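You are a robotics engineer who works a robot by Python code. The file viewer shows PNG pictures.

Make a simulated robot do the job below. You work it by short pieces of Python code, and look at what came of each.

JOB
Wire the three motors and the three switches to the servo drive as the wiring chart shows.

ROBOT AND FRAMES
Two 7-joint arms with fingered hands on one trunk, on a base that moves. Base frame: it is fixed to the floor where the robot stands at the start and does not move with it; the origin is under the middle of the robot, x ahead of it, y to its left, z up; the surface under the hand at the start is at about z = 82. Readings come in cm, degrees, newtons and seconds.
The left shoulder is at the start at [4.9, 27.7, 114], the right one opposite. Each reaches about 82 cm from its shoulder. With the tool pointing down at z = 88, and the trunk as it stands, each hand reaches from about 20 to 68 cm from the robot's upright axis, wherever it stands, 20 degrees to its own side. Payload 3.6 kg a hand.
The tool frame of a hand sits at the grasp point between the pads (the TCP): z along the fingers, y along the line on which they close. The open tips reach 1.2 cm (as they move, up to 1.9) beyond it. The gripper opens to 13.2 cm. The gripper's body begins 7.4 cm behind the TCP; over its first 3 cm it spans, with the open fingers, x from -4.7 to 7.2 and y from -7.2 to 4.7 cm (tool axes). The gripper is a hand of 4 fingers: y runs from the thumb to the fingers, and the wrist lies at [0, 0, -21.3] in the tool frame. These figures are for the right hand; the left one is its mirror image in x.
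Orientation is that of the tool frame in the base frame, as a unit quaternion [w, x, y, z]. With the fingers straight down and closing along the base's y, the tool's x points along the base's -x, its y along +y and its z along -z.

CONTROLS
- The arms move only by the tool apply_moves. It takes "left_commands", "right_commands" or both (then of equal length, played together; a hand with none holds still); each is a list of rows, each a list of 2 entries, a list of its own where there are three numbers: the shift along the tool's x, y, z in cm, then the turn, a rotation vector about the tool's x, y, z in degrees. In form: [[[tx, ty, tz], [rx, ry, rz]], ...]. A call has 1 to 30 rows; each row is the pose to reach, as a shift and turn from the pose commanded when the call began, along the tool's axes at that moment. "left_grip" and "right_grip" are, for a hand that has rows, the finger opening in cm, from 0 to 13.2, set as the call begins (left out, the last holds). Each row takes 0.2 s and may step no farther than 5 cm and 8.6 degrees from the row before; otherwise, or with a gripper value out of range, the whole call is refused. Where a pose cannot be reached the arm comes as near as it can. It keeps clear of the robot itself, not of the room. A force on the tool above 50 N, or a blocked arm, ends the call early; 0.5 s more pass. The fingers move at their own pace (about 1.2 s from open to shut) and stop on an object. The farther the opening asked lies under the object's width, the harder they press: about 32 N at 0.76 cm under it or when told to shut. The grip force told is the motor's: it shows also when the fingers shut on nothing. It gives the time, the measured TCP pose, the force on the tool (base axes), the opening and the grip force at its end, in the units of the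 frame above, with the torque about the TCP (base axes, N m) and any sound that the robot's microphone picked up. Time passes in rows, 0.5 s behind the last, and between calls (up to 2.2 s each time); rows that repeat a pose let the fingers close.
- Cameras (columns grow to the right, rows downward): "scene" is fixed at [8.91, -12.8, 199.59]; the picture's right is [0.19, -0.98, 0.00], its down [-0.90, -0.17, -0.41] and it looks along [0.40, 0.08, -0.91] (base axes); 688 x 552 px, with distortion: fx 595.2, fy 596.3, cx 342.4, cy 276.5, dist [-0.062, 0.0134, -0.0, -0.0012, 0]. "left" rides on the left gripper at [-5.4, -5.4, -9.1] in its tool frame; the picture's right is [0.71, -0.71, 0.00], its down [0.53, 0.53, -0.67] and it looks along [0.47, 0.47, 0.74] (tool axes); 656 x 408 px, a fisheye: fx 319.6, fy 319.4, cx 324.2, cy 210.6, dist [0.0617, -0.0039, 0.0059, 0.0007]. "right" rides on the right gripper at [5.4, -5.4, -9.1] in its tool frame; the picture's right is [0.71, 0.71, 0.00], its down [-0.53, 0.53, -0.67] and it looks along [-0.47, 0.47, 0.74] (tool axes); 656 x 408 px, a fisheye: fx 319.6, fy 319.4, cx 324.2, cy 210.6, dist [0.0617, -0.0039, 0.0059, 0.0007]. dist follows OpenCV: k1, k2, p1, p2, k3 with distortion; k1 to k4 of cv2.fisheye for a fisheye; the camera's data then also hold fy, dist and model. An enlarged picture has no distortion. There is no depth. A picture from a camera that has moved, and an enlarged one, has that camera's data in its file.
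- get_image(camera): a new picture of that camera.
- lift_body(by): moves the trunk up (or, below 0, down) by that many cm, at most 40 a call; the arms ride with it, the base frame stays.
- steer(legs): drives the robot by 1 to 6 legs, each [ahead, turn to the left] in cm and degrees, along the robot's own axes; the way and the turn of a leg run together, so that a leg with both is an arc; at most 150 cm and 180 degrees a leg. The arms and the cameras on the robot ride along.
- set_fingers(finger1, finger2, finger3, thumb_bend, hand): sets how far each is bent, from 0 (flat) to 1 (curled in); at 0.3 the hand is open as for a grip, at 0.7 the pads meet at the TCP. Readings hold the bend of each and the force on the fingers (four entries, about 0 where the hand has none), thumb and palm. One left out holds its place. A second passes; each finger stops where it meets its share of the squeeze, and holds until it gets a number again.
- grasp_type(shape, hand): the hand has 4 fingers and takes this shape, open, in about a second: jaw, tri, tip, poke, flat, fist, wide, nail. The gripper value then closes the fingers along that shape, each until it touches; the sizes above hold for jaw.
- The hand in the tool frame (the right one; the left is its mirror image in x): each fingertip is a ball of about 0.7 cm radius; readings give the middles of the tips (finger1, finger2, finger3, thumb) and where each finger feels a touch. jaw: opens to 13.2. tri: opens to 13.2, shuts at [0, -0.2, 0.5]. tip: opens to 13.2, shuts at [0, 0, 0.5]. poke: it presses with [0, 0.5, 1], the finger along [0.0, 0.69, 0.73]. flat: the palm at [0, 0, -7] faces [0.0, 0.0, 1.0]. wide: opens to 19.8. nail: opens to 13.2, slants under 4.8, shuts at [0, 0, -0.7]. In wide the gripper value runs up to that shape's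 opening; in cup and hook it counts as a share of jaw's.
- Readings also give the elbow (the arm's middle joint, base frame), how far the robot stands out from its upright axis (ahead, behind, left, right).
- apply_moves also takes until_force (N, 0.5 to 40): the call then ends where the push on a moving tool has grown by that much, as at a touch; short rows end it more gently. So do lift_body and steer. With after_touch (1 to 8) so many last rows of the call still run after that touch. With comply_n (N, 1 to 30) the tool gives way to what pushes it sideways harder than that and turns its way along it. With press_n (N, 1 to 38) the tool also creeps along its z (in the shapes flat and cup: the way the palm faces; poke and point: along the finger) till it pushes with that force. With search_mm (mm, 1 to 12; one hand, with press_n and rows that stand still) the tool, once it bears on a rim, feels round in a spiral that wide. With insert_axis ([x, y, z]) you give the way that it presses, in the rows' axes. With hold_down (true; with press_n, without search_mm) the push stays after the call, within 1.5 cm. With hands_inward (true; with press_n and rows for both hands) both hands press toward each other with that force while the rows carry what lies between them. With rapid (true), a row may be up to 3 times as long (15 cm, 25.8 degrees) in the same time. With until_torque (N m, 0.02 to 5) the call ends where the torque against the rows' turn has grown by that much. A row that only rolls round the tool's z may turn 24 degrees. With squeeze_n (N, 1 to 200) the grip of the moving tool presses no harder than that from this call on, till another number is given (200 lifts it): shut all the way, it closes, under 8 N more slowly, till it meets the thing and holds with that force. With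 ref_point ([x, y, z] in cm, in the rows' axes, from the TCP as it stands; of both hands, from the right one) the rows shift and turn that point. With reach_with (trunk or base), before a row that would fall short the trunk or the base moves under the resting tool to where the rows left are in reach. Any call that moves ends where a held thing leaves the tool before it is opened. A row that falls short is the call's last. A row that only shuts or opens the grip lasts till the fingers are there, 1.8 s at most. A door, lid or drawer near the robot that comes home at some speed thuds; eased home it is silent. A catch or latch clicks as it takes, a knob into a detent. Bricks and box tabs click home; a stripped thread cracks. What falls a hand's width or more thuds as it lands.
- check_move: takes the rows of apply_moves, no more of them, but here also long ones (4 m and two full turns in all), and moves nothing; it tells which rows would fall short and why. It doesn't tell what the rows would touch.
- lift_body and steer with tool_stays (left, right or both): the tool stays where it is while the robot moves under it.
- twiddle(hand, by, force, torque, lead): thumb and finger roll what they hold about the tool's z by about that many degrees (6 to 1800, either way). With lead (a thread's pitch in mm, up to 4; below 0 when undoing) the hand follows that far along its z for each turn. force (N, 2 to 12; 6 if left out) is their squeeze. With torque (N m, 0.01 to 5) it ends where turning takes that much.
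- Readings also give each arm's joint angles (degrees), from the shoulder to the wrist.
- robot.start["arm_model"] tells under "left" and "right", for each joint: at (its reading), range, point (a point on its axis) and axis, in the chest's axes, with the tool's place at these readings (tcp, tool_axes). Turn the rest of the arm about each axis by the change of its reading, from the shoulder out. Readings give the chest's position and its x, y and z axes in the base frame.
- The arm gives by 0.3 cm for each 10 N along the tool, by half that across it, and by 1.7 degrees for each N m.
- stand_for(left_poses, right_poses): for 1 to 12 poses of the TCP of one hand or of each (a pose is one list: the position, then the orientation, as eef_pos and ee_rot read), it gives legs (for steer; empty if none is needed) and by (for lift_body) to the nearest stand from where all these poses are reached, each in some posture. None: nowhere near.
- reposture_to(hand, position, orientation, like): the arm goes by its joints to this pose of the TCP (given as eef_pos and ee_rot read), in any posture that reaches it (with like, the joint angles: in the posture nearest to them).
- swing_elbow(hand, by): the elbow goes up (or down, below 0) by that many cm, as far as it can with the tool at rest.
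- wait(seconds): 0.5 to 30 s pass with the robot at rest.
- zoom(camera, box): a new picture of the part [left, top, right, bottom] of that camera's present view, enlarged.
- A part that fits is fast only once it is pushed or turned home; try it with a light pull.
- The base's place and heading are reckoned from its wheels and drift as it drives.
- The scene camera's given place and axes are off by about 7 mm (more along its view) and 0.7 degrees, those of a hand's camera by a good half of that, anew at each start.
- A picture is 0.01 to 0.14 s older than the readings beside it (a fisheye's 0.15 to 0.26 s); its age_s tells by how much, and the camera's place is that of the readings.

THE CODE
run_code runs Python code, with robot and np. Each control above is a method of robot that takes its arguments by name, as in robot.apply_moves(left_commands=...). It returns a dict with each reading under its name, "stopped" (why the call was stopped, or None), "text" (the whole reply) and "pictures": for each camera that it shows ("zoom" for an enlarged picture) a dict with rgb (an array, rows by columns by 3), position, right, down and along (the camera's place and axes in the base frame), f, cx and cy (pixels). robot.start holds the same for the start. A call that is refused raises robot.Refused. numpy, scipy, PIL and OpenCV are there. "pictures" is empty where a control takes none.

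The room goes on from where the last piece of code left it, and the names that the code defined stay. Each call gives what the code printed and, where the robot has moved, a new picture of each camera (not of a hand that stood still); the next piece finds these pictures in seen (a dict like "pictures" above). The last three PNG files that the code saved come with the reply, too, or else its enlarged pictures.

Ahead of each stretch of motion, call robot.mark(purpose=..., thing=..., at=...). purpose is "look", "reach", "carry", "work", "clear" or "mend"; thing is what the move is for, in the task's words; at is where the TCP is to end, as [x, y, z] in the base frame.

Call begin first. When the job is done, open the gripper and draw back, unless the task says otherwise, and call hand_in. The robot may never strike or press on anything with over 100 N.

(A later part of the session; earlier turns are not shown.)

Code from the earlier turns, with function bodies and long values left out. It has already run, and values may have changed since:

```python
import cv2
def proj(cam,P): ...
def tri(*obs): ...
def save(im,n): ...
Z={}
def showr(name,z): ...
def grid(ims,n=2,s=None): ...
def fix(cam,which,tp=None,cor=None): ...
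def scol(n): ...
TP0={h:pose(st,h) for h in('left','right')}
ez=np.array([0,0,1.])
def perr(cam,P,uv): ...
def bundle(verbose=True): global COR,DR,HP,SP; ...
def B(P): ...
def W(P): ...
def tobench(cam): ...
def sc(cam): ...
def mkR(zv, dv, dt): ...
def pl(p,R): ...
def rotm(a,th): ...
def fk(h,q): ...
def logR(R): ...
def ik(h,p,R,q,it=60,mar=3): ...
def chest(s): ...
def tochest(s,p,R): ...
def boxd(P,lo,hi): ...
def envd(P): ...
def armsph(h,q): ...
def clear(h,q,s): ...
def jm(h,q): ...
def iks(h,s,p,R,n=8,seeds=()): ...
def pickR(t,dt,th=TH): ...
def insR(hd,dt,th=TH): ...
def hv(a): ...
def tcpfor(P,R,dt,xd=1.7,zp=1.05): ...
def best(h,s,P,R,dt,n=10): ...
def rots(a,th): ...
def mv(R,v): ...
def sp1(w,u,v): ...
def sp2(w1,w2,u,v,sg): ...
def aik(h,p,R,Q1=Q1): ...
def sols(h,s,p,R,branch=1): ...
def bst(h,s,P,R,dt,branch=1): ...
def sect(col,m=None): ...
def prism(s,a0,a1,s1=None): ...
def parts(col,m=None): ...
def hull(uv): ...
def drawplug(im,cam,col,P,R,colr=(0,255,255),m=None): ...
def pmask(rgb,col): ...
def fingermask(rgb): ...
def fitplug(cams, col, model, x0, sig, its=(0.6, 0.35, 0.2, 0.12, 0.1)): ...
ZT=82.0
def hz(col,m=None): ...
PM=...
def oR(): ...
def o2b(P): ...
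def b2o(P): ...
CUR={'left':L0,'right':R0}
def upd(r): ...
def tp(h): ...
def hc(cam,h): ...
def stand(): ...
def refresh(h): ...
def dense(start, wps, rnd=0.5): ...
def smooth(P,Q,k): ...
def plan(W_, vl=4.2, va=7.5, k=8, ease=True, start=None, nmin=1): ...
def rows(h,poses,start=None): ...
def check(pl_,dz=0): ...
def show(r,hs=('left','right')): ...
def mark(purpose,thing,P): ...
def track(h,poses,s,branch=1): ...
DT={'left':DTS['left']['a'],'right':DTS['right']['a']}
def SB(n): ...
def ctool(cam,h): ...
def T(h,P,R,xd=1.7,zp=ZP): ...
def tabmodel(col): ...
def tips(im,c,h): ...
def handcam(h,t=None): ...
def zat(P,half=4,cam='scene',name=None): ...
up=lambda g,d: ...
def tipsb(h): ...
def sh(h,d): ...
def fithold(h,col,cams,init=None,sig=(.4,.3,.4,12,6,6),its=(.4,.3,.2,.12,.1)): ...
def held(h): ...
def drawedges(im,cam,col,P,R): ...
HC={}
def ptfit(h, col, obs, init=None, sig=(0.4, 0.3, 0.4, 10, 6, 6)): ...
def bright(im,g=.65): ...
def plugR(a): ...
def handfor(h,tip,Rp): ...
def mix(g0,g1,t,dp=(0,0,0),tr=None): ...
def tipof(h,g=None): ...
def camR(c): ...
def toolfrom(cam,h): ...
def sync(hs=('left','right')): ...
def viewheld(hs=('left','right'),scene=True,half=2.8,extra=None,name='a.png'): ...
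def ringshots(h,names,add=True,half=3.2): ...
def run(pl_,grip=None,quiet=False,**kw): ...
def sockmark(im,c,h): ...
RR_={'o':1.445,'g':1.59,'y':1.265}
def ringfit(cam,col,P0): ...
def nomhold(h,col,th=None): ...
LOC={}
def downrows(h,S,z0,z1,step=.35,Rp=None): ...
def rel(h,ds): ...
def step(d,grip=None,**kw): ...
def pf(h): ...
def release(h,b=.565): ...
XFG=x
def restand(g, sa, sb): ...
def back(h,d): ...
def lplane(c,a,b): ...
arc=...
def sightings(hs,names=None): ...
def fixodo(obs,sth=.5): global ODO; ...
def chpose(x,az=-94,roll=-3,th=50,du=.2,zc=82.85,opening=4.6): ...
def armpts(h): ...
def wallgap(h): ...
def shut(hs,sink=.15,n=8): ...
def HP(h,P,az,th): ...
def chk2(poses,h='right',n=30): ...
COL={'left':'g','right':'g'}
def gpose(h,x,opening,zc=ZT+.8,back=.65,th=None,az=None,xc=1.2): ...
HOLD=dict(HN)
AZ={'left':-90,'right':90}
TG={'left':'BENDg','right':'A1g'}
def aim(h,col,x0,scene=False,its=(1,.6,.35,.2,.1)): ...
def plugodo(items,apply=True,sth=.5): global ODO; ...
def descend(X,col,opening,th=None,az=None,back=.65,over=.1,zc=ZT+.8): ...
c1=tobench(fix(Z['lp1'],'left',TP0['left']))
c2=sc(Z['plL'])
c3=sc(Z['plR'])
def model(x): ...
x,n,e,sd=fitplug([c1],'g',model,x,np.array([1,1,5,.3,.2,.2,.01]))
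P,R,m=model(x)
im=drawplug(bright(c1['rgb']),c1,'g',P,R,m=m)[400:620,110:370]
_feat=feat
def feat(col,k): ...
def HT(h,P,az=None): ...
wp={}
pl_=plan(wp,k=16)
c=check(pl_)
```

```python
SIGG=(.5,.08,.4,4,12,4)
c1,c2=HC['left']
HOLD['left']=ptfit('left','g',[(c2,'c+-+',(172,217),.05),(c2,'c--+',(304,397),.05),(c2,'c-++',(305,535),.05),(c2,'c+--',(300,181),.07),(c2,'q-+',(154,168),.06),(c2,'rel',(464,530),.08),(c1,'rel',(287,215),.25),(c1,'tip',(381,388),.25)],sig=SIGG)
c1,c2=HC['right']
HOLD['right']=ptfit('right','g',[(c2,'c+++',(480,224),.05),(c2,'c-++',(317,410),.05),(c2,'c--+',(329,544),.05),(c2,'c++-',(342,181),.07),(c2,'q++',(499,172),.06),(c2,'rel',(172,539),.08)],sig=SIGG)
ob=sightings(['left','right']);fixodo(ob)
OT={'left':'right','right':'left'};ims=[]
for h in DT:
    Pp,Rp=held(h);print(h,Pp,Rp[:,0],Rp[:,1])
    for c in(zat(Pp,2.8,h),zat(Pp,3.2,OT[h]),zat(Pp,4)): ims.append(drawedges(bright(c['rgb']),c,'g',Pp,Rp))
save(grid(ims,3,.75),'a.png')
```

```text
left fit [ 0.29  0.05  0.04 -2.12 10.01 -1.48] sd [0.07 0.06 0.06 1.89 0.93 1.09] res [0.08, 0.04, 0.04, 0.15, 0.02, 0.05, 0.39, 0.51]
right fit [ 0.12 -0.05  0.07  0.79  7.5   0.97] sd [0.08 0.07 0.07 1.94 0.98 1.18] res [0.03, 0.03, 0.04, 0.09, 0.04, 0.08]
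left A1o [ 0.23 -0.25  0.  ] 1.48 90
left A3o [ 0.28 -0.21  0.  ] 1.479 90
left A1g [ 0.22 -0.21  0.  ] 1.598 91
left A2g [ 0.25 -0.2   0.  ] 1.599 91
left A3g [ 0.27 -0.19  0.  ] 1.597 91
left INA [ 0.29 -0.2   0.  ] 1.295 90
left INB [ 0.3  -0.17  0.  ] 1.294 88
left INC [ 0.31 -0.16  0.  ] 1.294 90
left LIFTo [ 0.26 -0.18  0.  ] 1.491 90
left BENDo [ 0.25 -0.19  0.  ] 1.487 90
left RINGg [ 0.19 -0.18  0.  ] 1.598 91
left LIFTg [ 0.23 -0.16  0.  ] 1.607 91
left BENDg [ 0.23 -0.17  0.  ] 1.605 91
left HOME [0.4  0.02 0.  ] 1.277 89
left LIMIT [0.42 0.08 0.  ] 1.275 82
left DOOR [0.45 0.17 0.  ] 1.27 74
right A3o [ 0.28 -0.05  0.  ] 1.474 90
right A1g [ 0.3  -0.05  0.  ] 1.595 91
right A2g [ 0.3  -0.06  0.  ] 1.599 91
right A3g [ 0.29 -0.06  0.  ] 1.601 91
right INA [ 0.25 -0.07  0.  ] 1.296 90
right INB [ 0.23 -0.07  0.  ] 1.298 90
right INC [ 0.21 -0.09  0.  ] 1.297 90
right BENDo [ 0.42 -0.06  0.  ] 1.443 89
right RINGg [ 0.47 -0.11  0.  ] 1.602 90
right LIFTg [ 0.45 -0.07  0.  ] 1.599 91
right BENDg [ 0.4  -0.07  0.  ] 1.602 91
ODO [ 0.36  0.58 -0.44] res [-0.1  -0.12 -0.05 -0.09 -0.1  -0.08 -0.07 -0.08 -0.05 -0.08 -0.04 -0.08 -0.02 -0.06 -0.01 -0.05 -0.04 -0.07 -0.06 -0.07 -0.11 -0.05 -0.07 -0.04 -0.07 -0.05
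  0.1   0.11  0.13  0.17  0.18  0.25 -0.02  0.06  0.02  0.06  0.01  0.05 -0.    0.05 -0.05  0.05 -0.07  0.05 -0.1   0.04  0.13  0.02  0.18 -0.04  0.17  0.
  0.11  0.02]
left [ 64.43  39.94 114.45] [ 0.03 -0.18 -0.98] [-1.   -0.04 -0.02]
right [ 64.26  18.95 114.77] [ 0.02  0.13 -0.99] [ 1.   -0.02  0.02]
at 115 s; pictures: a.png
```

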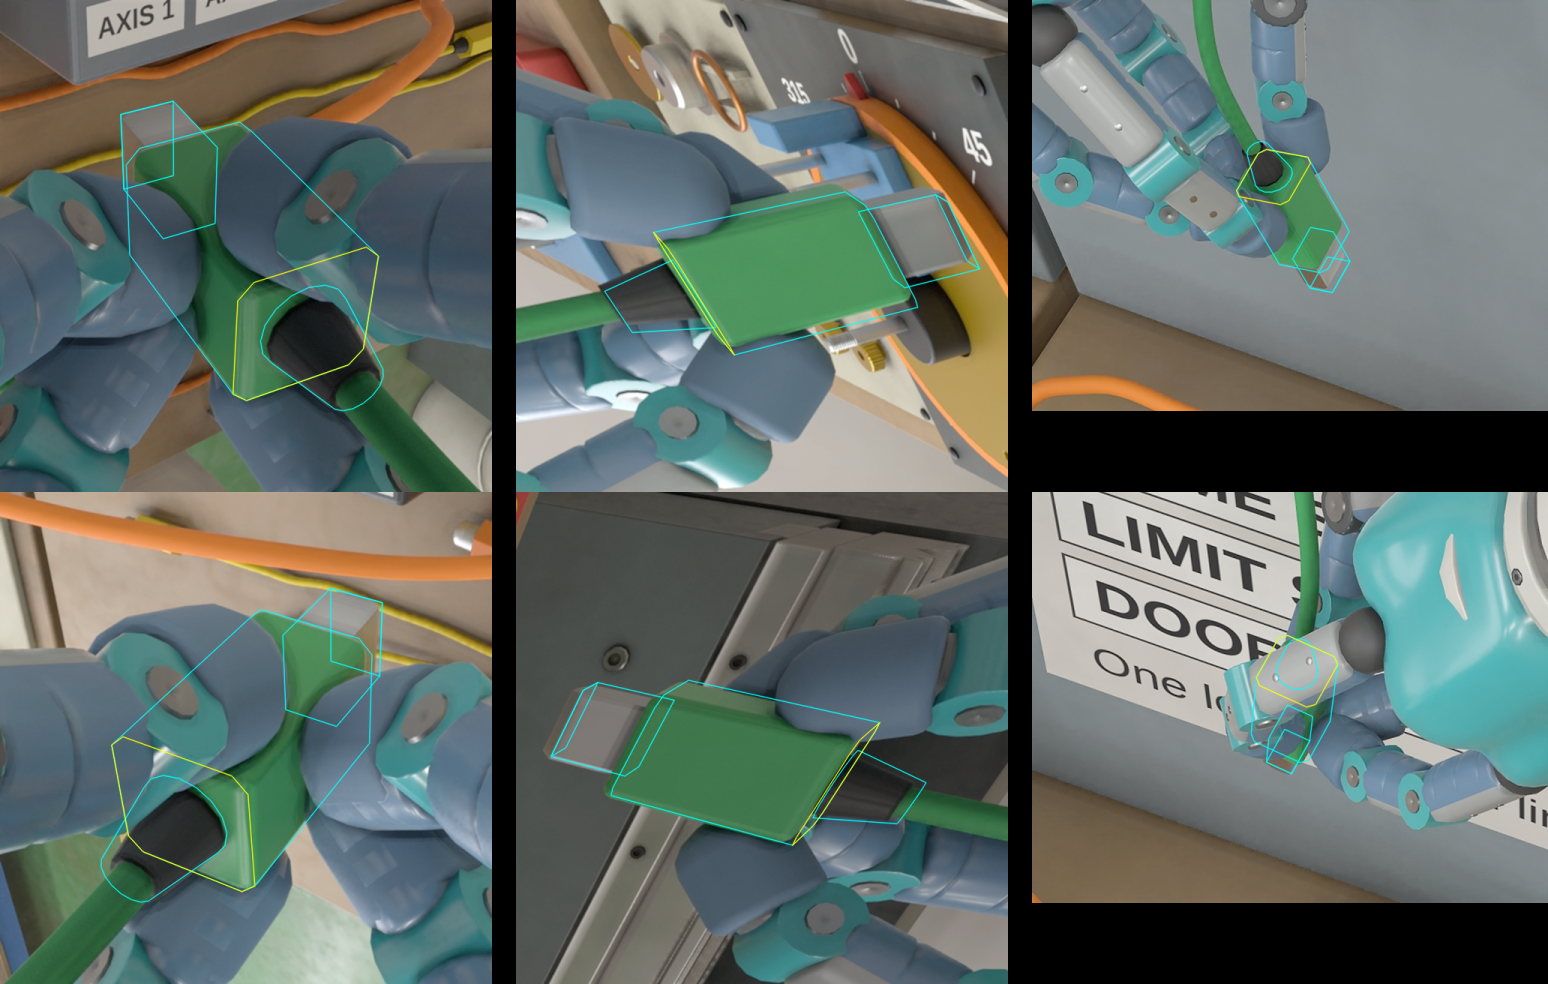

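```python
def densify(p,n=12):
    p=np.array(p,float);return np.concatenate([np.linspace(a,b,n,endpoint=False) for a,b in zip(p[:-1],p[1:])])
def curve3d(cA,pA,cB,pB):
    pB=densify(pB);out=[]
    for a in pA:
        r=[tri((cA,a),(cB,b)) for b in pB];k=int(np.argmin([x[1][0]+x[1][1] for x in r]));out.append((r[k][0],r[k][1][0]))
    return out
cR_=hc(CUR['right'],'right');cs=sc(robot.get_image(camera='scene')['pictures']['scene'])
pB=[(222,68),(185,72),(165,80),(155,93),(170,103),(200,114),(250,128),(300,135),(350,138),(400,137),(430,132),(445,122)]
for P,e in curve3d(cs,arc[1:-1],cR_,pB): print(P,e)
```

```text
[ 55.61  51.31 100.86] 0.0
[59.4  55.22 97.66] 0.0
[ 59.93  53.22 101.58] 0.02
[ 60.02  49.8  105.51] 0.21
[ 60.88  47.45 106.69] 0.35
[ 62.02  45.   106.47] 0.0
[ 60.81  40.33 107.64] 0.02
[ 63.33  38.57 102.77] 0.04
[ 60.94  32.07 107.71] 0.06
[ 60.6   28.57 106.56] 0.01
[ 60.14  25.36 104.41] 0.01
[ 59.97  22.25 102.01] 0.03
[59.25 20.19 98.07] 0.04
[58.7  19.19 93.51] 0.03
at 115 s; pictures: none, as the robot has not moved
```

```python
def hover(gap=1.1,pre=None,vl=3,k=12,hs=None):
    hs=hs or list(TG);g={h:HT(h,SB(TG[h])+[0,0,gap]) for h in hs}
    pl_=plan({h:(pre or {}).get(h,[])+[g[h]] for h in hs},vl=vl,k=k);c=check(pl_);print(c,len(pl_[hs[0]]))
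    if not c.startswith('every'): return
    r=run(pl_);look(hs)
def look(hs=None):
    hs=hs or list(TG)
    for h in hs:
        c=zat(SB(TG[h]),2.6,h);f=ringfit(c,COL[h],SB(TG[h]));LOC[h]=f[0] if f else SB(TG[h])
        print(h,TG[h],'ring',f,'model',SB(TG[h]),'tip-ring',tipof(h)-LOC[h],'axis',held(h)[1][:,0],held(h)[1][:,1])
    ims=[]
    for h in hs:
        Pp,Rp=held(h);HC[h]=(zat(Pp+Rp[:,0],4),zat(Pp+Rp[:,0]*.6,3.1,h),zat(Pp+Rp[:,0]*1.5,3.5,OT[h]))
        for c in(HC[h][1],HC[h][2],HC[h][0]):
            im=drawedges(bright(c['rgb']),c,COL[h],Pp,Rp);sockmark(im,c,h);ims.append(im[:656,:656] if im.shape[0]>600 else np.pad(im[:,:656],((0,108),(0,0),(0,0))))
    save(grid(ims,3),'a.png')
def sockmark(im,c,h):
    t=np.linspace(0,2*np.pi,40);S=LOC.get(h,SB(TG[h]))
    if np.linalg.norm(S-SB(TG[h]))>1.5: S=SB(TG[h])
    pts=[S+RR_[COL[h]]*np.c_[np.cos(t),np.sin(t),0*t]]+[S+np.array([[.65,.45,0],[-.65,.45,0],[-.65,-.45,0],[.65,-.45,0]]) if COL[h]=='g' else S+(.6 if COL[h]=='o' else .45)*np.c_[np.cos(t),np.sin(t),0*t]]
    for P in pts: cv2.polylines(im,[np.round(proj(c,P)*16).astype(np.int32)],True,(255,0,255),1,cv2.LINE_AA,4)
RR_={'o':1.47,'g':1.6,'y':1.29}
mark('carry','green lead to BEND motor and AXIS 1',HT('left',SB('BENDg')+[0,0,1.1])[0])
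hover(pre={'left':[HT('left',(65.2,37.5,103)),HT('left',(64.5,36.2,94))],'right':[HT('right',(65,22,103)),HT('right',(64.5,23.6,94))]})
```

```text
every row is in reach 10
left_touch [None, None, [1.56, -0.28, 0.5], [0.2, -1.49, 0.45]]
right_touch [None, None, [-1.36, -0.44, 0.68], [-0.16, -1.7, 0.49]]
left t 117.9 tcp [63.4  37.6  93.35] F [0.01 0.41 0.1 ] w 1.71 ff [0.0, 0.0, 17.6, 0.0, 17.6, 0.1] q [83, 48, -101, 68, -48, 55, -29] err [-0.2   0.24 -0.22] [ 0.17 -0.   -0.19]
right t 117.9 tcp [63.54 22.84 93.2 ] F [-0.45  0.21  0.4 ] w 1.78 ff [0.0, 0.1, 16.0, 0.0, 15.9, 0.0] q [81, 10, -82, 43, -70, 58, -6] err [-0.11  0.18 -0.06] [ 0.17 -0.06  0.15]
left BENDg ring (array([63.38, 36.27, 89.04]), np.float64(1.5556762579467767), 59) model [63.44 36.01 89.04] tip-ring [-0.15 -0.02  0.88] axis [ 0.  0. -1.] [-1.  0. -0.]
right A1g ring (array([63.44, 24.19, 88.96]), np.float64(1.5853019258202656), 56) model [63.51 24.06 88.96] tip-ring [-0.05  0.05  1.04] axis [ 0.  0. -1.] [1. 0. 0.]
at 118 s; pictures: scene, right, left, a.png
```

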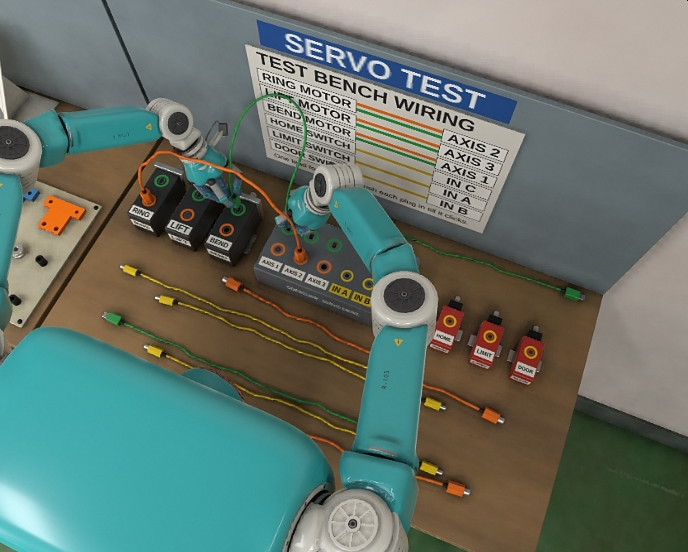

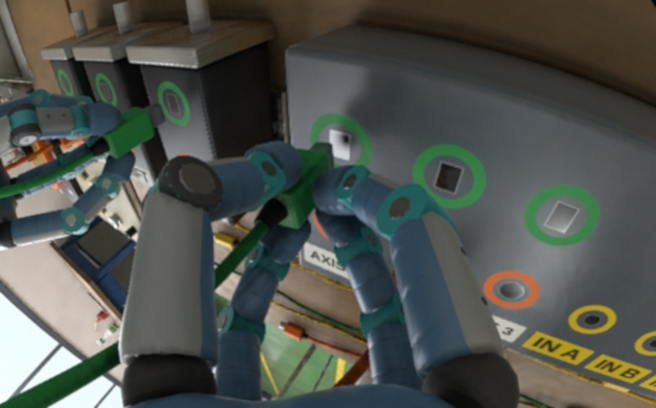

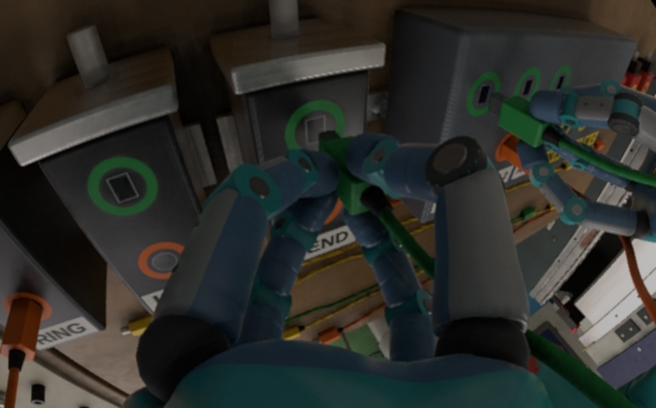

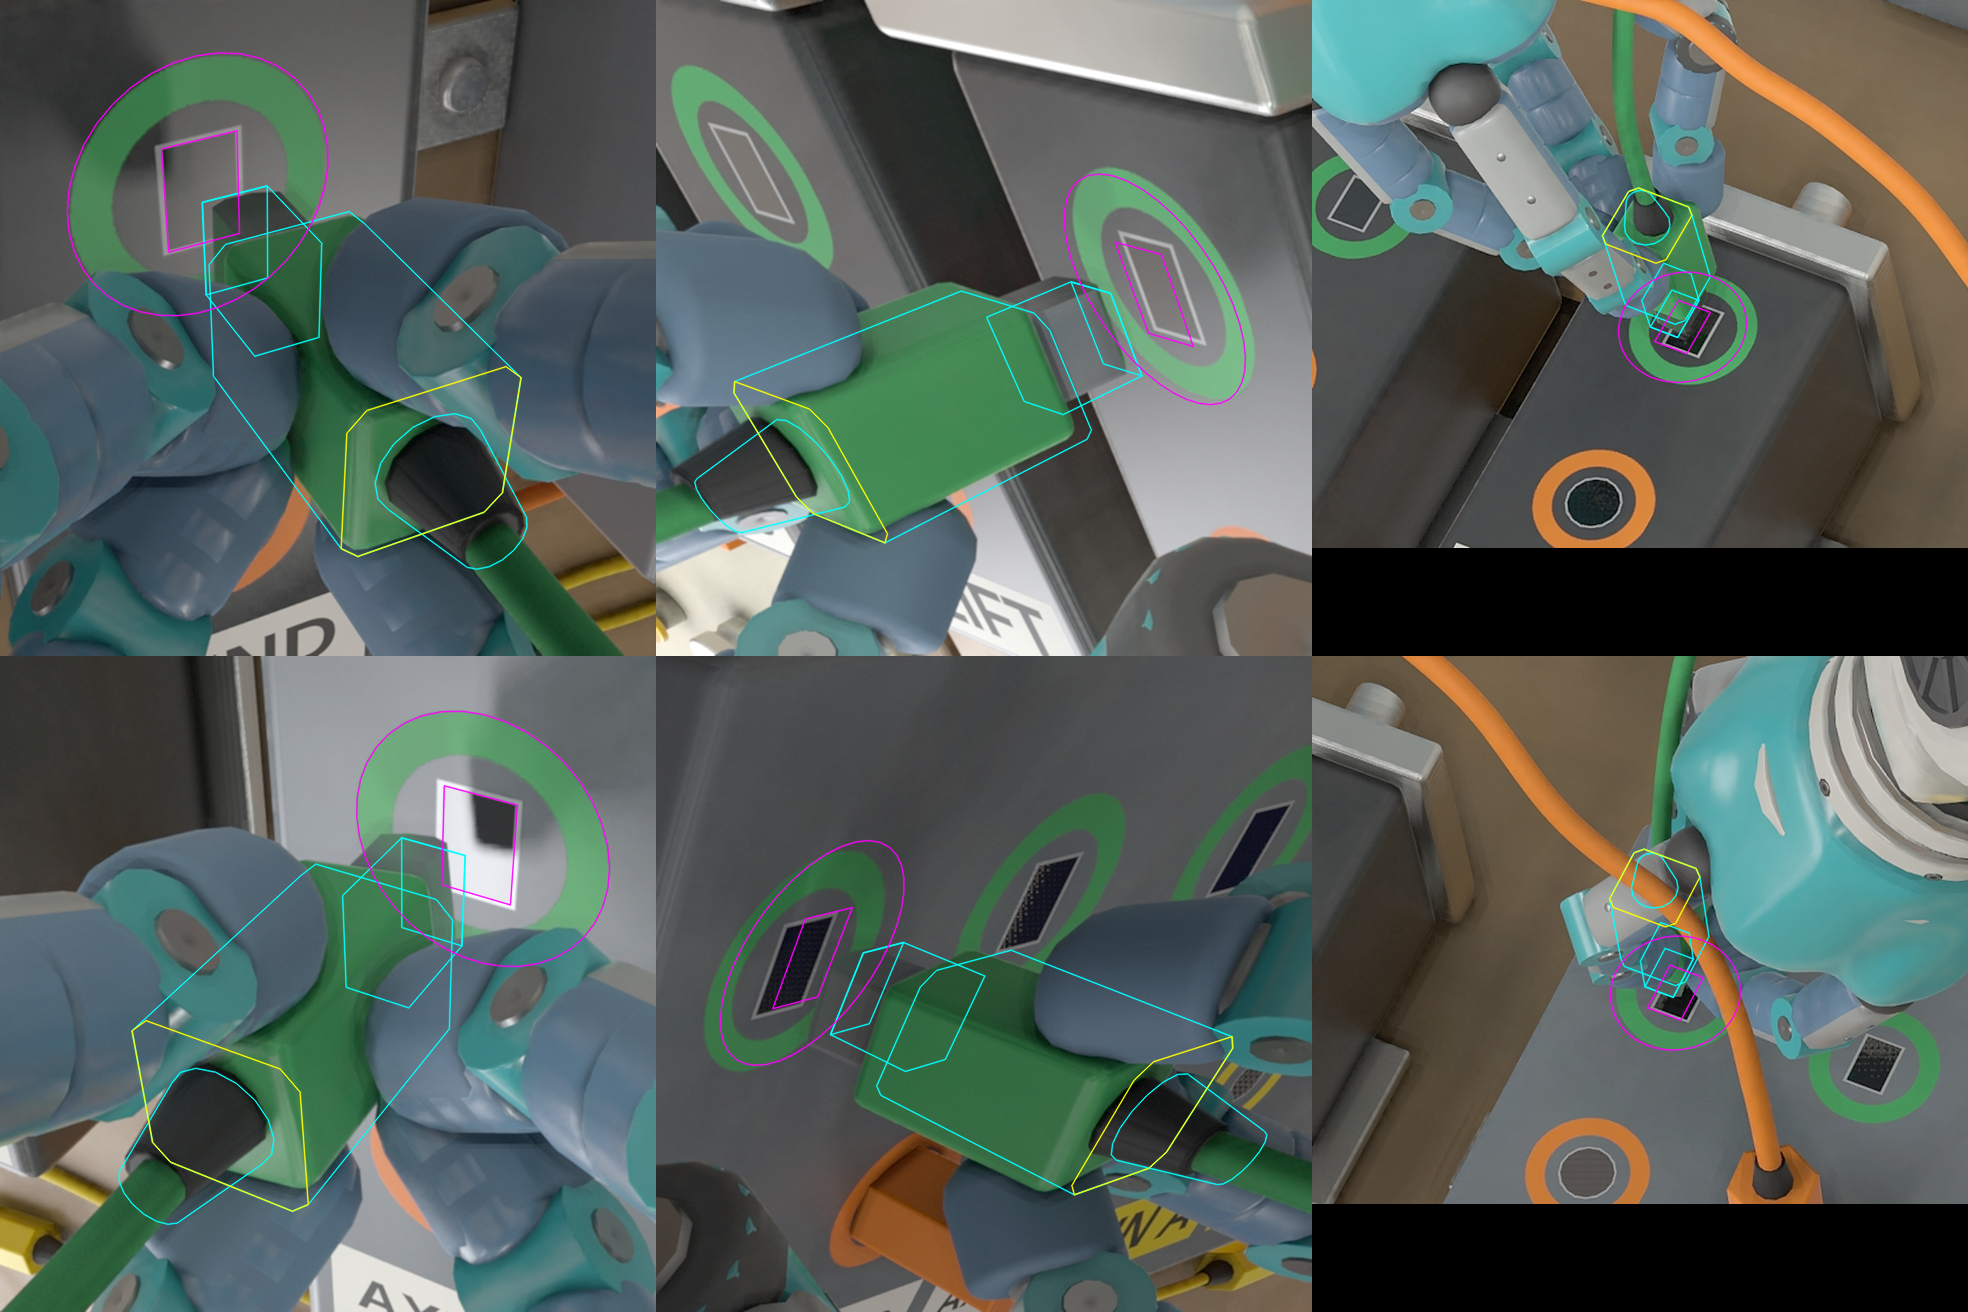

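```python
def regd(c,h):
    # shift a camera so that it sees the socket where the hand's own camera does
    f=ringfit(c,COL[h],LOC[h]);c=dict(c)
    if f and f[2]>20: c['position']=c['position']+LOC[h]-f[0];print('shift',LOC[h]-f[0],f[2])
    return c
def report(h): print(h,'tip-ring',tipof(h)-LOC[h],'axis',held(h)[1][:,0],held(h)[1][:,1])
h='left';c2=HC[h][1];c3=regd(HC[h][2],h)
HOLD[h]=ptfit(h,'g',[(c2,'c+-+',(228,255),.05),(c2,'c--+',(362,432),.05),(c2,'c-++',(362,545),.05),(c2,'c+--',(350,220),.1),(c2,'q-+',(213,208),.06),(c2,'rel',(494,535),.08),(c3,'c++-',(412,427),.1),(c3,'c-+-',(216,527),.1),(c3,'c+--',(374,315),.12),(c3,'c---',(156,410),.12)],sig=SIGG);report(h)
ims=[drawedges(bright(c['rgb']),c,'g',*held(h)) for c in(c2,c3)]
h='right';c2=HC[h][1];c3=regd(HC[h][2],h)
HOLD[h]=ptfit(h,'g',[(c2,'c+++',(425,229),.05),(c2,'c-++',(308,416),.05),(c2,'c--+',(314,527),.05),(c2,'c++-',(298,206),.1),(c2,'q++',(446,182),.06),(c2,'rel',(155,522),.08),(c3,'c+--',(204,442),.1),(c3,'c---',(392,529),.1),(c3,'c++-',(244,336),.12),(c3,'c-+-',(451,419),.12)],sig=SIGG);report(h)
ims+=[drawedges(bright(c['rgb']),c,'g',*held(h)) for c in(c2,c3)]
save(grid(ims,2,.8),'a.png')
```

```text
shift [-0.15  0.24  0.  ] 87
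left fit [ 0.04  0.01  0.2  -3.12  9.98 -1.17] sd [0.04 0.03 0.04 1.75 0.89 0.94] res [0.05, 0.09, 0.1, 0.17, 0.02, 0.13, 0.12, 0.04, 0.07, 0.09]
left tip-ring [-0.04 -0.01  1.07] axis [-0.  0. -1.] [-1.   -0.01  0.  ]
shift [ 0.06 -0.32  0.  ] 74
right fit [ 0.22 -0.14  0.07  0.29 11.24  1.98] sd [0.04 0.03 0.04 1.76 0.89 0.96] res [0.08, 0.12, 0.05, 0.11, 0.04, 0.09, 0.08, 0.08, 0.14, 0.13]
right tip-ring [0.12 0.3  0.98] axis [ 0.02  0.07 -1.  ] [1.   0.01 0.02]
at 118 s; pictures: a.png
```

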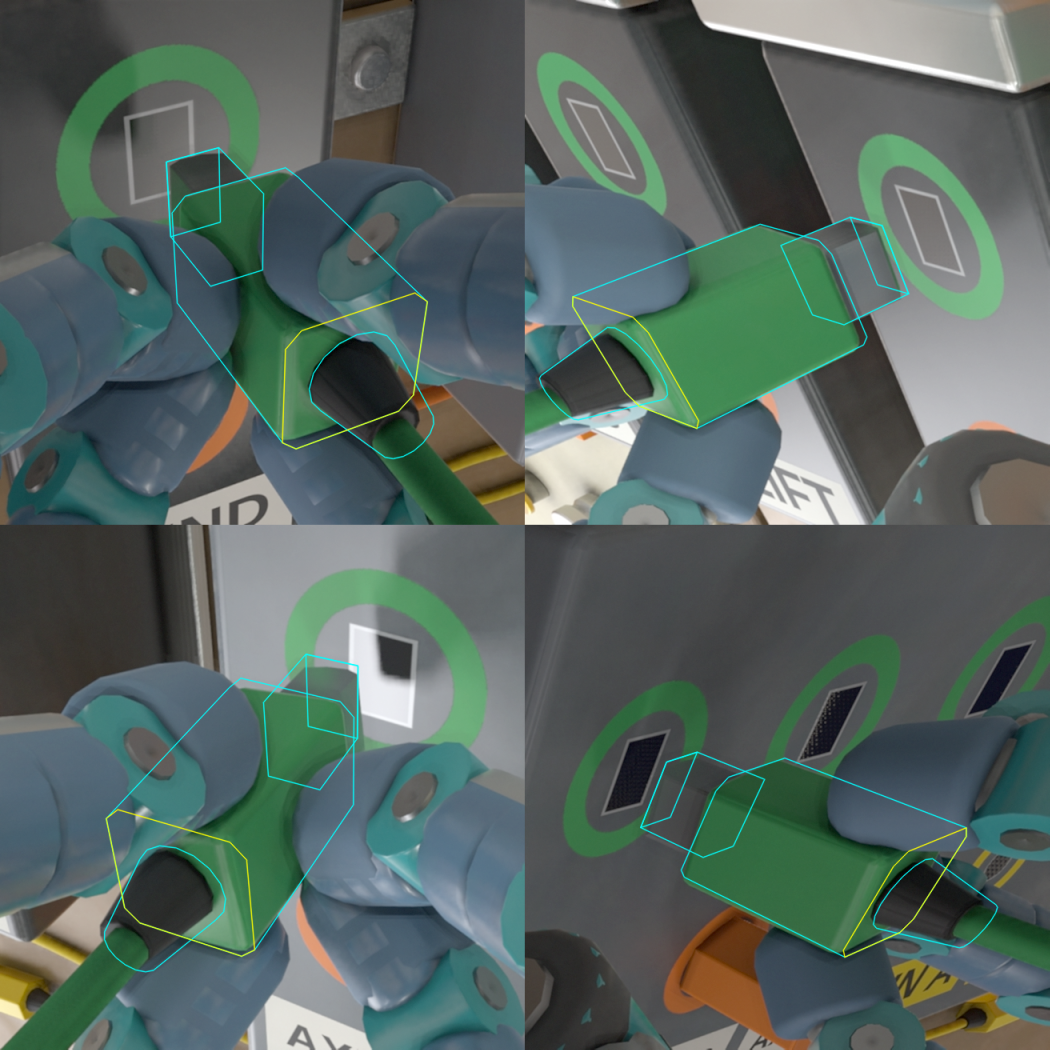

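```python
def insert(h,deep=-1.95,uf=20,what=None):
    S=LOC[h];z0=min(.75,(tipof(h)-S)[2]-.1)
    pl_={h:downrows(h,S,z0,deep,step=.4,Rp=plugR(AZ[h]))}
    pl_[h]=[pl_[h][0]]+pl_[h] if np.linalg.norm((tipof(h)-S)[:2])>.25 else pl_[h]
    mark('work',what or('plug into '+TG[h]),pl_[h][-1][0])
    r=run(pl_,until_force=uf);print(h,'depth',tipof(h)-S,'HEARD',r.get('heard'));return r.get('heard')
a=insert('left',what='green plug into BEND motor')
if a: b=insert('right',what='green plug into AXIS 1')
look()
```

```text
left_touch [None, None, [1.68, -0.32, 0.63], [0.21, -1.42, 0.26]]
right_touch [None, None, [-1.54, -0.37, 0.7], [-0.18, -1.7, 0.47]]
heard snap
left t 120.0 tcp [63.65 37.63 91.  ] F [-2.19  2.09 11.9 ] w 1.82 ff [0.0, 0.0, 37.4, 0.1, 37.5, 0.1] q [80, 46, -100, 64, -48, 55, -33] err [0.2  0.01 0.67] [-0.57 -0.09 -0.23]
left depth [ 0.2  -0.02 -1.26] HEARD snap
left_touch [None, None, [1.6, -0.25, 0.64], [0.17, -1.34, 0.32]]
right_touch [None, None, [-1.47, -0.29, 0.61], [-0.24, -1.46, 0.31]]
heard snap
right t 122.1 tcp [63.44 22.78 91.  ] F [-0.8 -1.5  9.1] w 1.98 ff [0.0, 0.0, 38.3, 0.0, 38.2, 0.1] q [81, 3, -83, 31, -69, 61, -9] err [-0.02  0.01  0.62] [0.2  0.   0.08]
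right depth [-0.02  0.02 -1.33] HEARD snap
left BENDg ring (array([63.53, 36.26, 89.04]), np.float64(1.5409418883188069), 27) model [63.44 36.01 89.04] tip-ring [ 0.04 -0.03 -1.05] axis [ 0.   -0.01 -1.  ] [-1.  0. -0.]
right A1g ring (array([63.41, 24.07, 88.96]), np.float64(1.5539439765968976), 32) model [63.51 24.06 88.96] tip-ring [ 0.01  0.15 -1.33] axis [-0.  0. -1.] [ 1.  0. -0.]
at 122 s; pictures: scene, right, left, a.png
```

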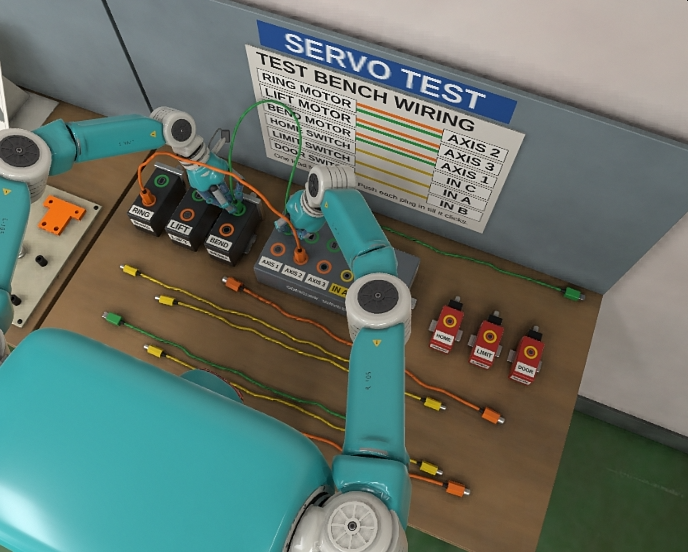

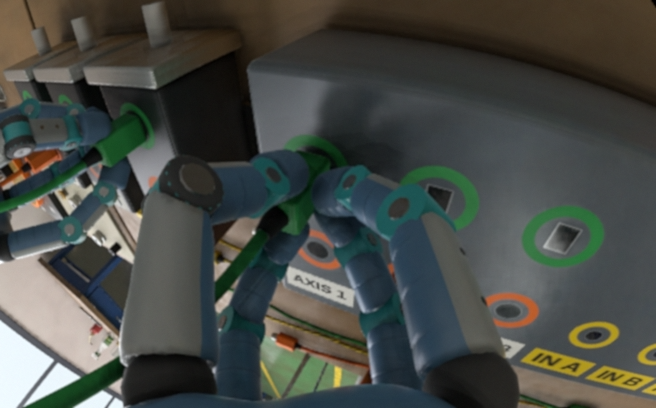

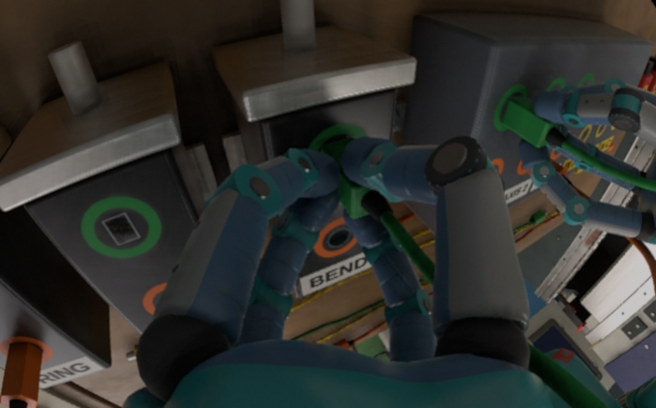

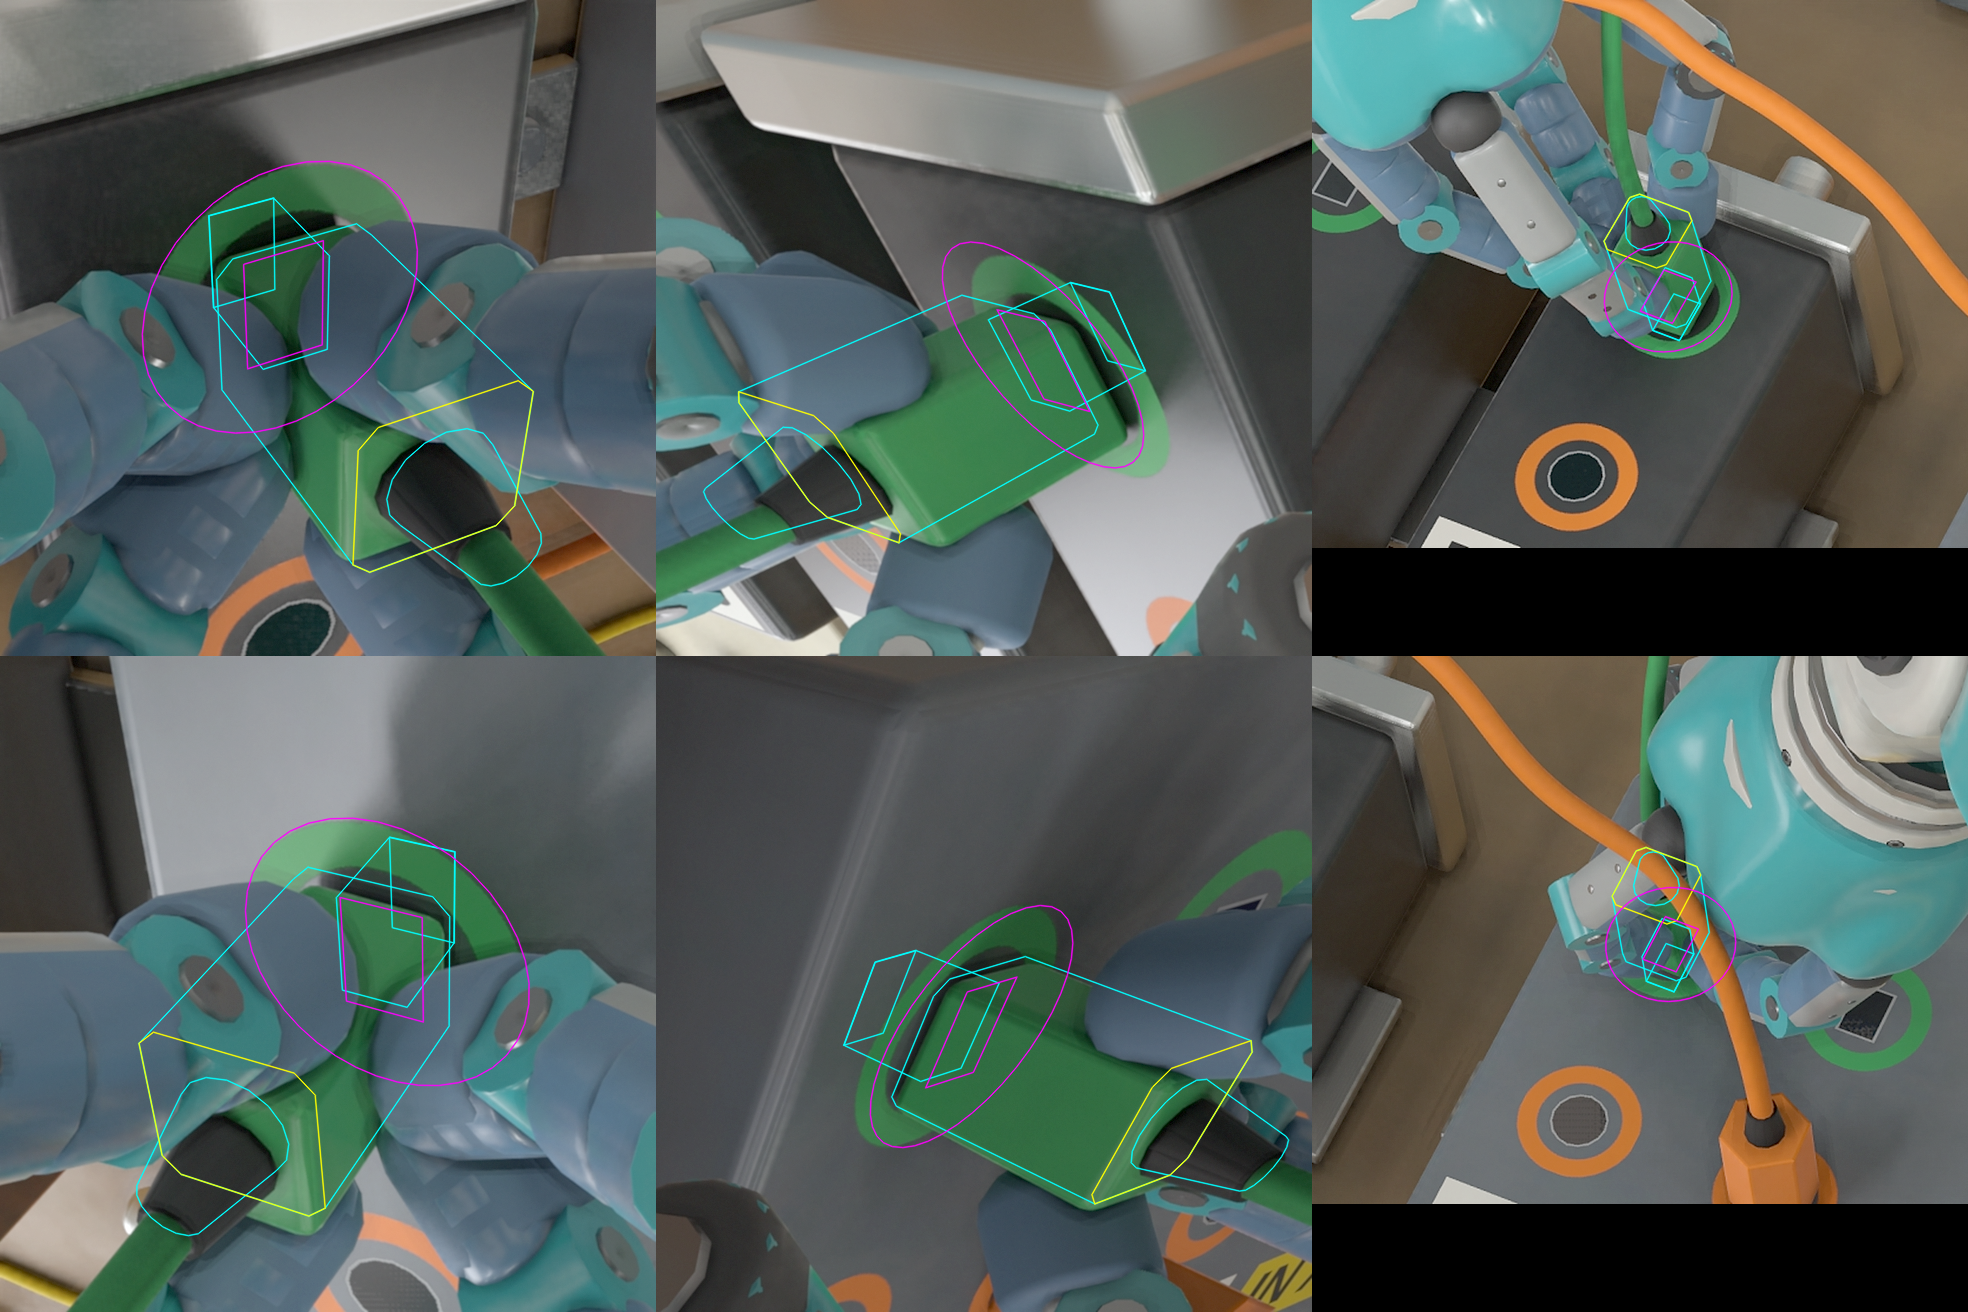

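```python
def pull(hs=('left','right'),d=1.0):
    mark('work','light pull on the plugs',tp(hs[0])[0]);r=step({h:[[0,0,.5*d],[0,0,.85*d],[0,0,d]] for h in hs})
    print('depths',[round((tipof(h)-LOC[h])[2],2) for h in hs])
pull()
```

```text
left t 123.2 tcp [63.57 37.7  91.01] F [ 1.05 -1.1  -6.1 ] w 1.81 ff [0.0, 0.0, 38.2, 0.0, 38.5, 0.0]
right t 123.2 tcp [63.63 22.82 91.12] F [-0.78  1.26 -7.6 ] w 1.91 ff [0.0, 0.0, 36.7, 0.0, 35.4, 0.1]
depths [np.float64(-1.27), np.float64(-1.22)]
at 123 s; pictures: scene
```

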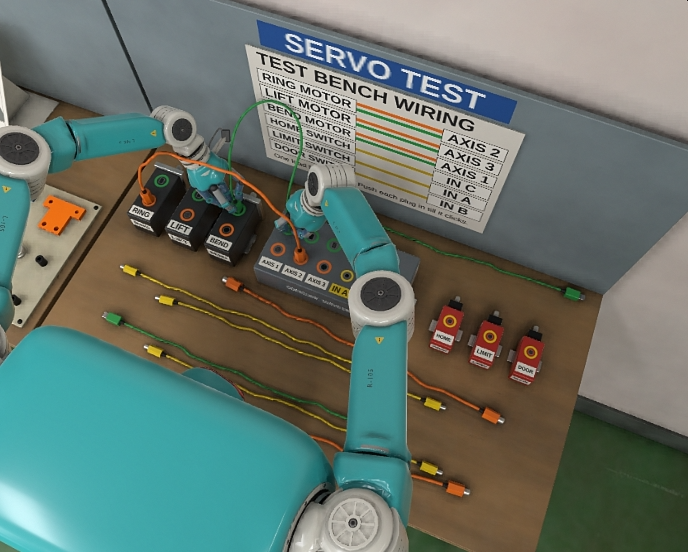

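```python
X={'left':np.array([32.69,50.45,90.]),'right':np.array([32.84,-8.36,-89.4])}
def still(pl_,n): return {h:[tp(h)]*n+o for h,o in pl_.items()}
TH2=np.radians(53)
G={h:up(gpose(h,X[h],4.0,th=TH2),5.5) for h in X}
bl=back('left',20);br=back('right',15)
wp={'left':[bl,mix(bl,G['left'],.4,(0,1,9),.3),G['left']],'right':[br,mix(br,G['right'],.4,(0,0,5),.3),G['right']]}
pl_=still(plan(wp,k=14),1);print(len(pl_['left']),np.round([g[0] for g in pl_['left'][::2]]).tolist())
for h in DT: print(track(h,pl_[h],stand()))
print(check(pl_))
```

```text
19 [[64.0, 38.0, 91.0], [64.0, 40.0, 96.0], [64.0, 43.0, 103.0], [63.0, 46.0, 109.0], [57.0, 48.0, 110.0], [51.0, 49.0, 109.0], [46.0, 49.0, 104.0], [40.0, 50.0, 98.0], [35.0, 50.0, 93.0], [33.0, 50.0, 90.0]]
[56, 55, 54, 51, 47, 44, 43, 43, 42, 39, 31, 23, 17, 12, 10, 9, 11, 13, 15]
[28, 31, 35, 39, 43, 47, 51, 51, 50, 47, 40, 35, 31, 28, 26, 24, 24, 24, 23]
every row is in reach
at 123 s; pictures: scene
```

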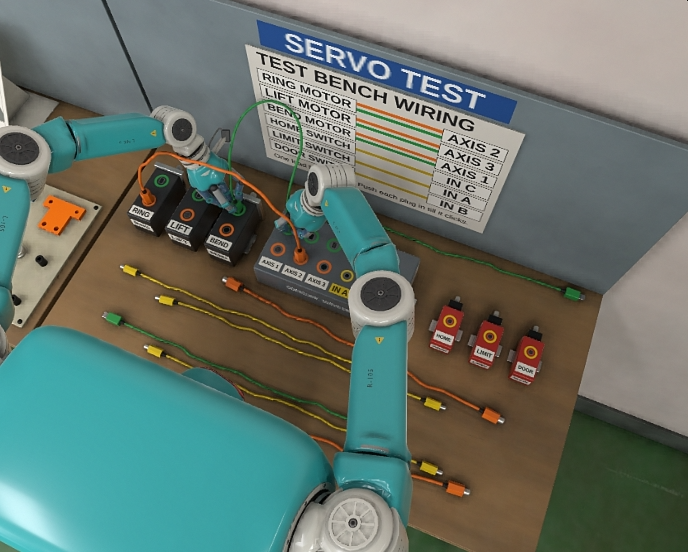

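```python
import inspect
print(stand())
for h in ('left','right'):
    print(h, tp(h)[0], len(pl_[h]))
```

```text
(np.float64(8.846583861699122), np.float64(15.970418397440383), np.float64(-0.04058456221793172), 11.36)
left [63.57 37.7  91.01] 19
right [63.63 22.82 91.12] 19
at 123 s; pictures: none, as the robot has not moved
```

```python
for h in pl_:
    print(h);print(np.array([p for p,R in pl_[h]]).round(1).tolist())
print(X,TH2, check(pl_))
c=robot.get_image(camera='scene')['pictures']['scene']
save(c['rgb'],'b.png')
```

```text
left
[[63.6, 37.7, 91.0], [63.7, 38.5, 92.7], [63.8, 39.9, 95.8], [64.0, 41.7, 99.5], [64.2, 43.4, 103.2], [64.0, 45.0, 106.5], [62.6, 46.2, 108.6], [60.0, 47.0, 109.6], [56.8, 47.7, 110.0], [53.7, 48.3, 109.9], [50.8, 48.7, 108.7], [48.1, 49.0, 106.6], [45.5, 49.2, 103.8], [43.0, 49.4, 101.1], [40.4, 49.6, 98.3], [37.8, 49.7, 95.6], [35.3, 49.9, 92.8], [33.5, 50.1, 90.9], [32.7, 50.1, 90.1]]
right
[[63.6, 22.8, 91.1], [63.7, 22.3, 92.4], [63.8, 21.2, 94.8], [63.9, 20.0, 97.6], [64.0, 18.8, 100.4], [63.7, 17.4, 102.8], [62.3, 15.6, 104.2], [59.7, 13.3, 104.5], [56.6, 10.8, 104.3], [53.5, 8.4, 103.9], [50.7, 6.1, 102.8], [48.0, 4.0, 101.3], [45.5, 2.0, 99.4], [43.0, -0.0, 97.6], [40.4, -2.0, 95.7], [37.9, -4.0, 93.8], [35.4, -6.0, 92.0], [33.6, -7.4, 90.7], [32.8, -8.0, 90.1]]
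{'left': array([32.69, 50.45, 90.  ]), 'right': array([ 32.84,  -8.36, -89.4 ])} 0.9250245035569946 every row is in reach
at 123 s; pictures: scene, b.png
```

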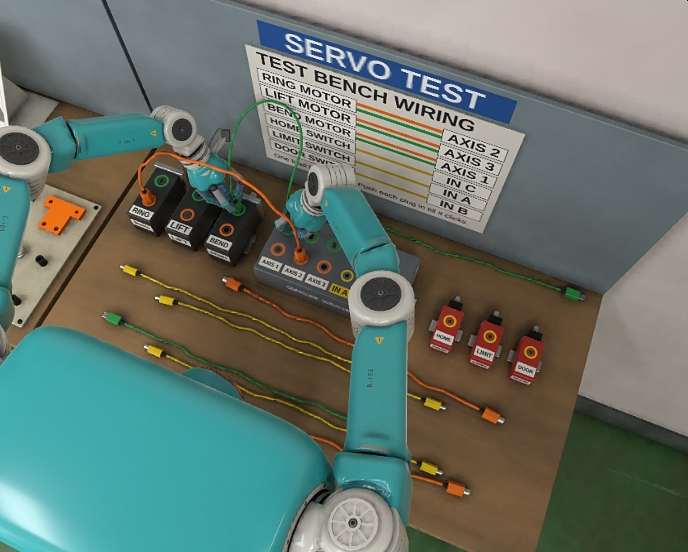

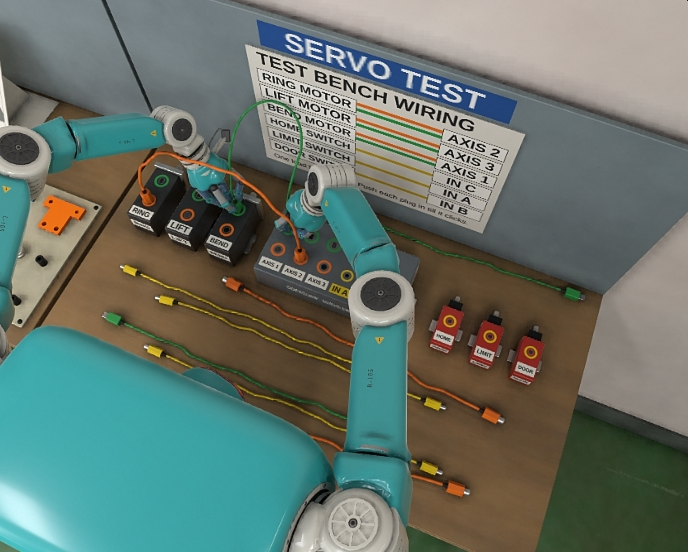

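```python
bump=np.interp(np.arange(19),[4,6,9,12],[0,1.0,1.6,0])
p2={'left':[(p+[0,0,b],R) for (p,R),b in zip(pl_['left'],bump)],'right':list(pl_['right'])}
p2=still(p2,1)
c=check(p2);print(c)
if c.startswith('every'):
    a={h:o[:8] for h,o in p2.items()}
    mark('reach','second green lead',p2['left'][-1][0])
    r=run(p2,grip={'left':4.0,'right':4.0})
    ims=[]
    for h in X:
        X[h],im=aim(h,'g',X[h]);ims+=im
    save(grid(ims),'a.png')
```

```text
every row is in reach
left t 129.5 tcp [32.69 50.12 90.39] F [ 0.2  -0.47 -0.3 ] w 4.12 ff [0.1, 0.0, 0.0, 0.1, 0.0, 0.0] q [89, 31, -129, 129, -101, 93, 73] err [ 0.   -0.01  0.28] [ 0.05 -0.51 -0.31]
right t 129.5 tcp [32.72 -8.07 90.23] F [ 0.01 -1.02 -0.6 ] w 4.05 ff [0.1, 0.1, 0.0, 0.1, 0.0, 0.0] q [92, 15, -122, 118, -86, 93, 74] err [-0.12 -0.04  0.12] [ 0.33 -0.31 -0.04]
left aim [32.63 50.72 90.34] d [-0.06  0.27  0.34] 15 0.004 [0.01 0.04 0.67]
right aim [ 32.67  -8.33 -90.39] d [-0.17  0.03 -0.99] 17 0.008 [0.01 0.02 0.69]
at 130 s; pictures: scene, right, left, a.png
```

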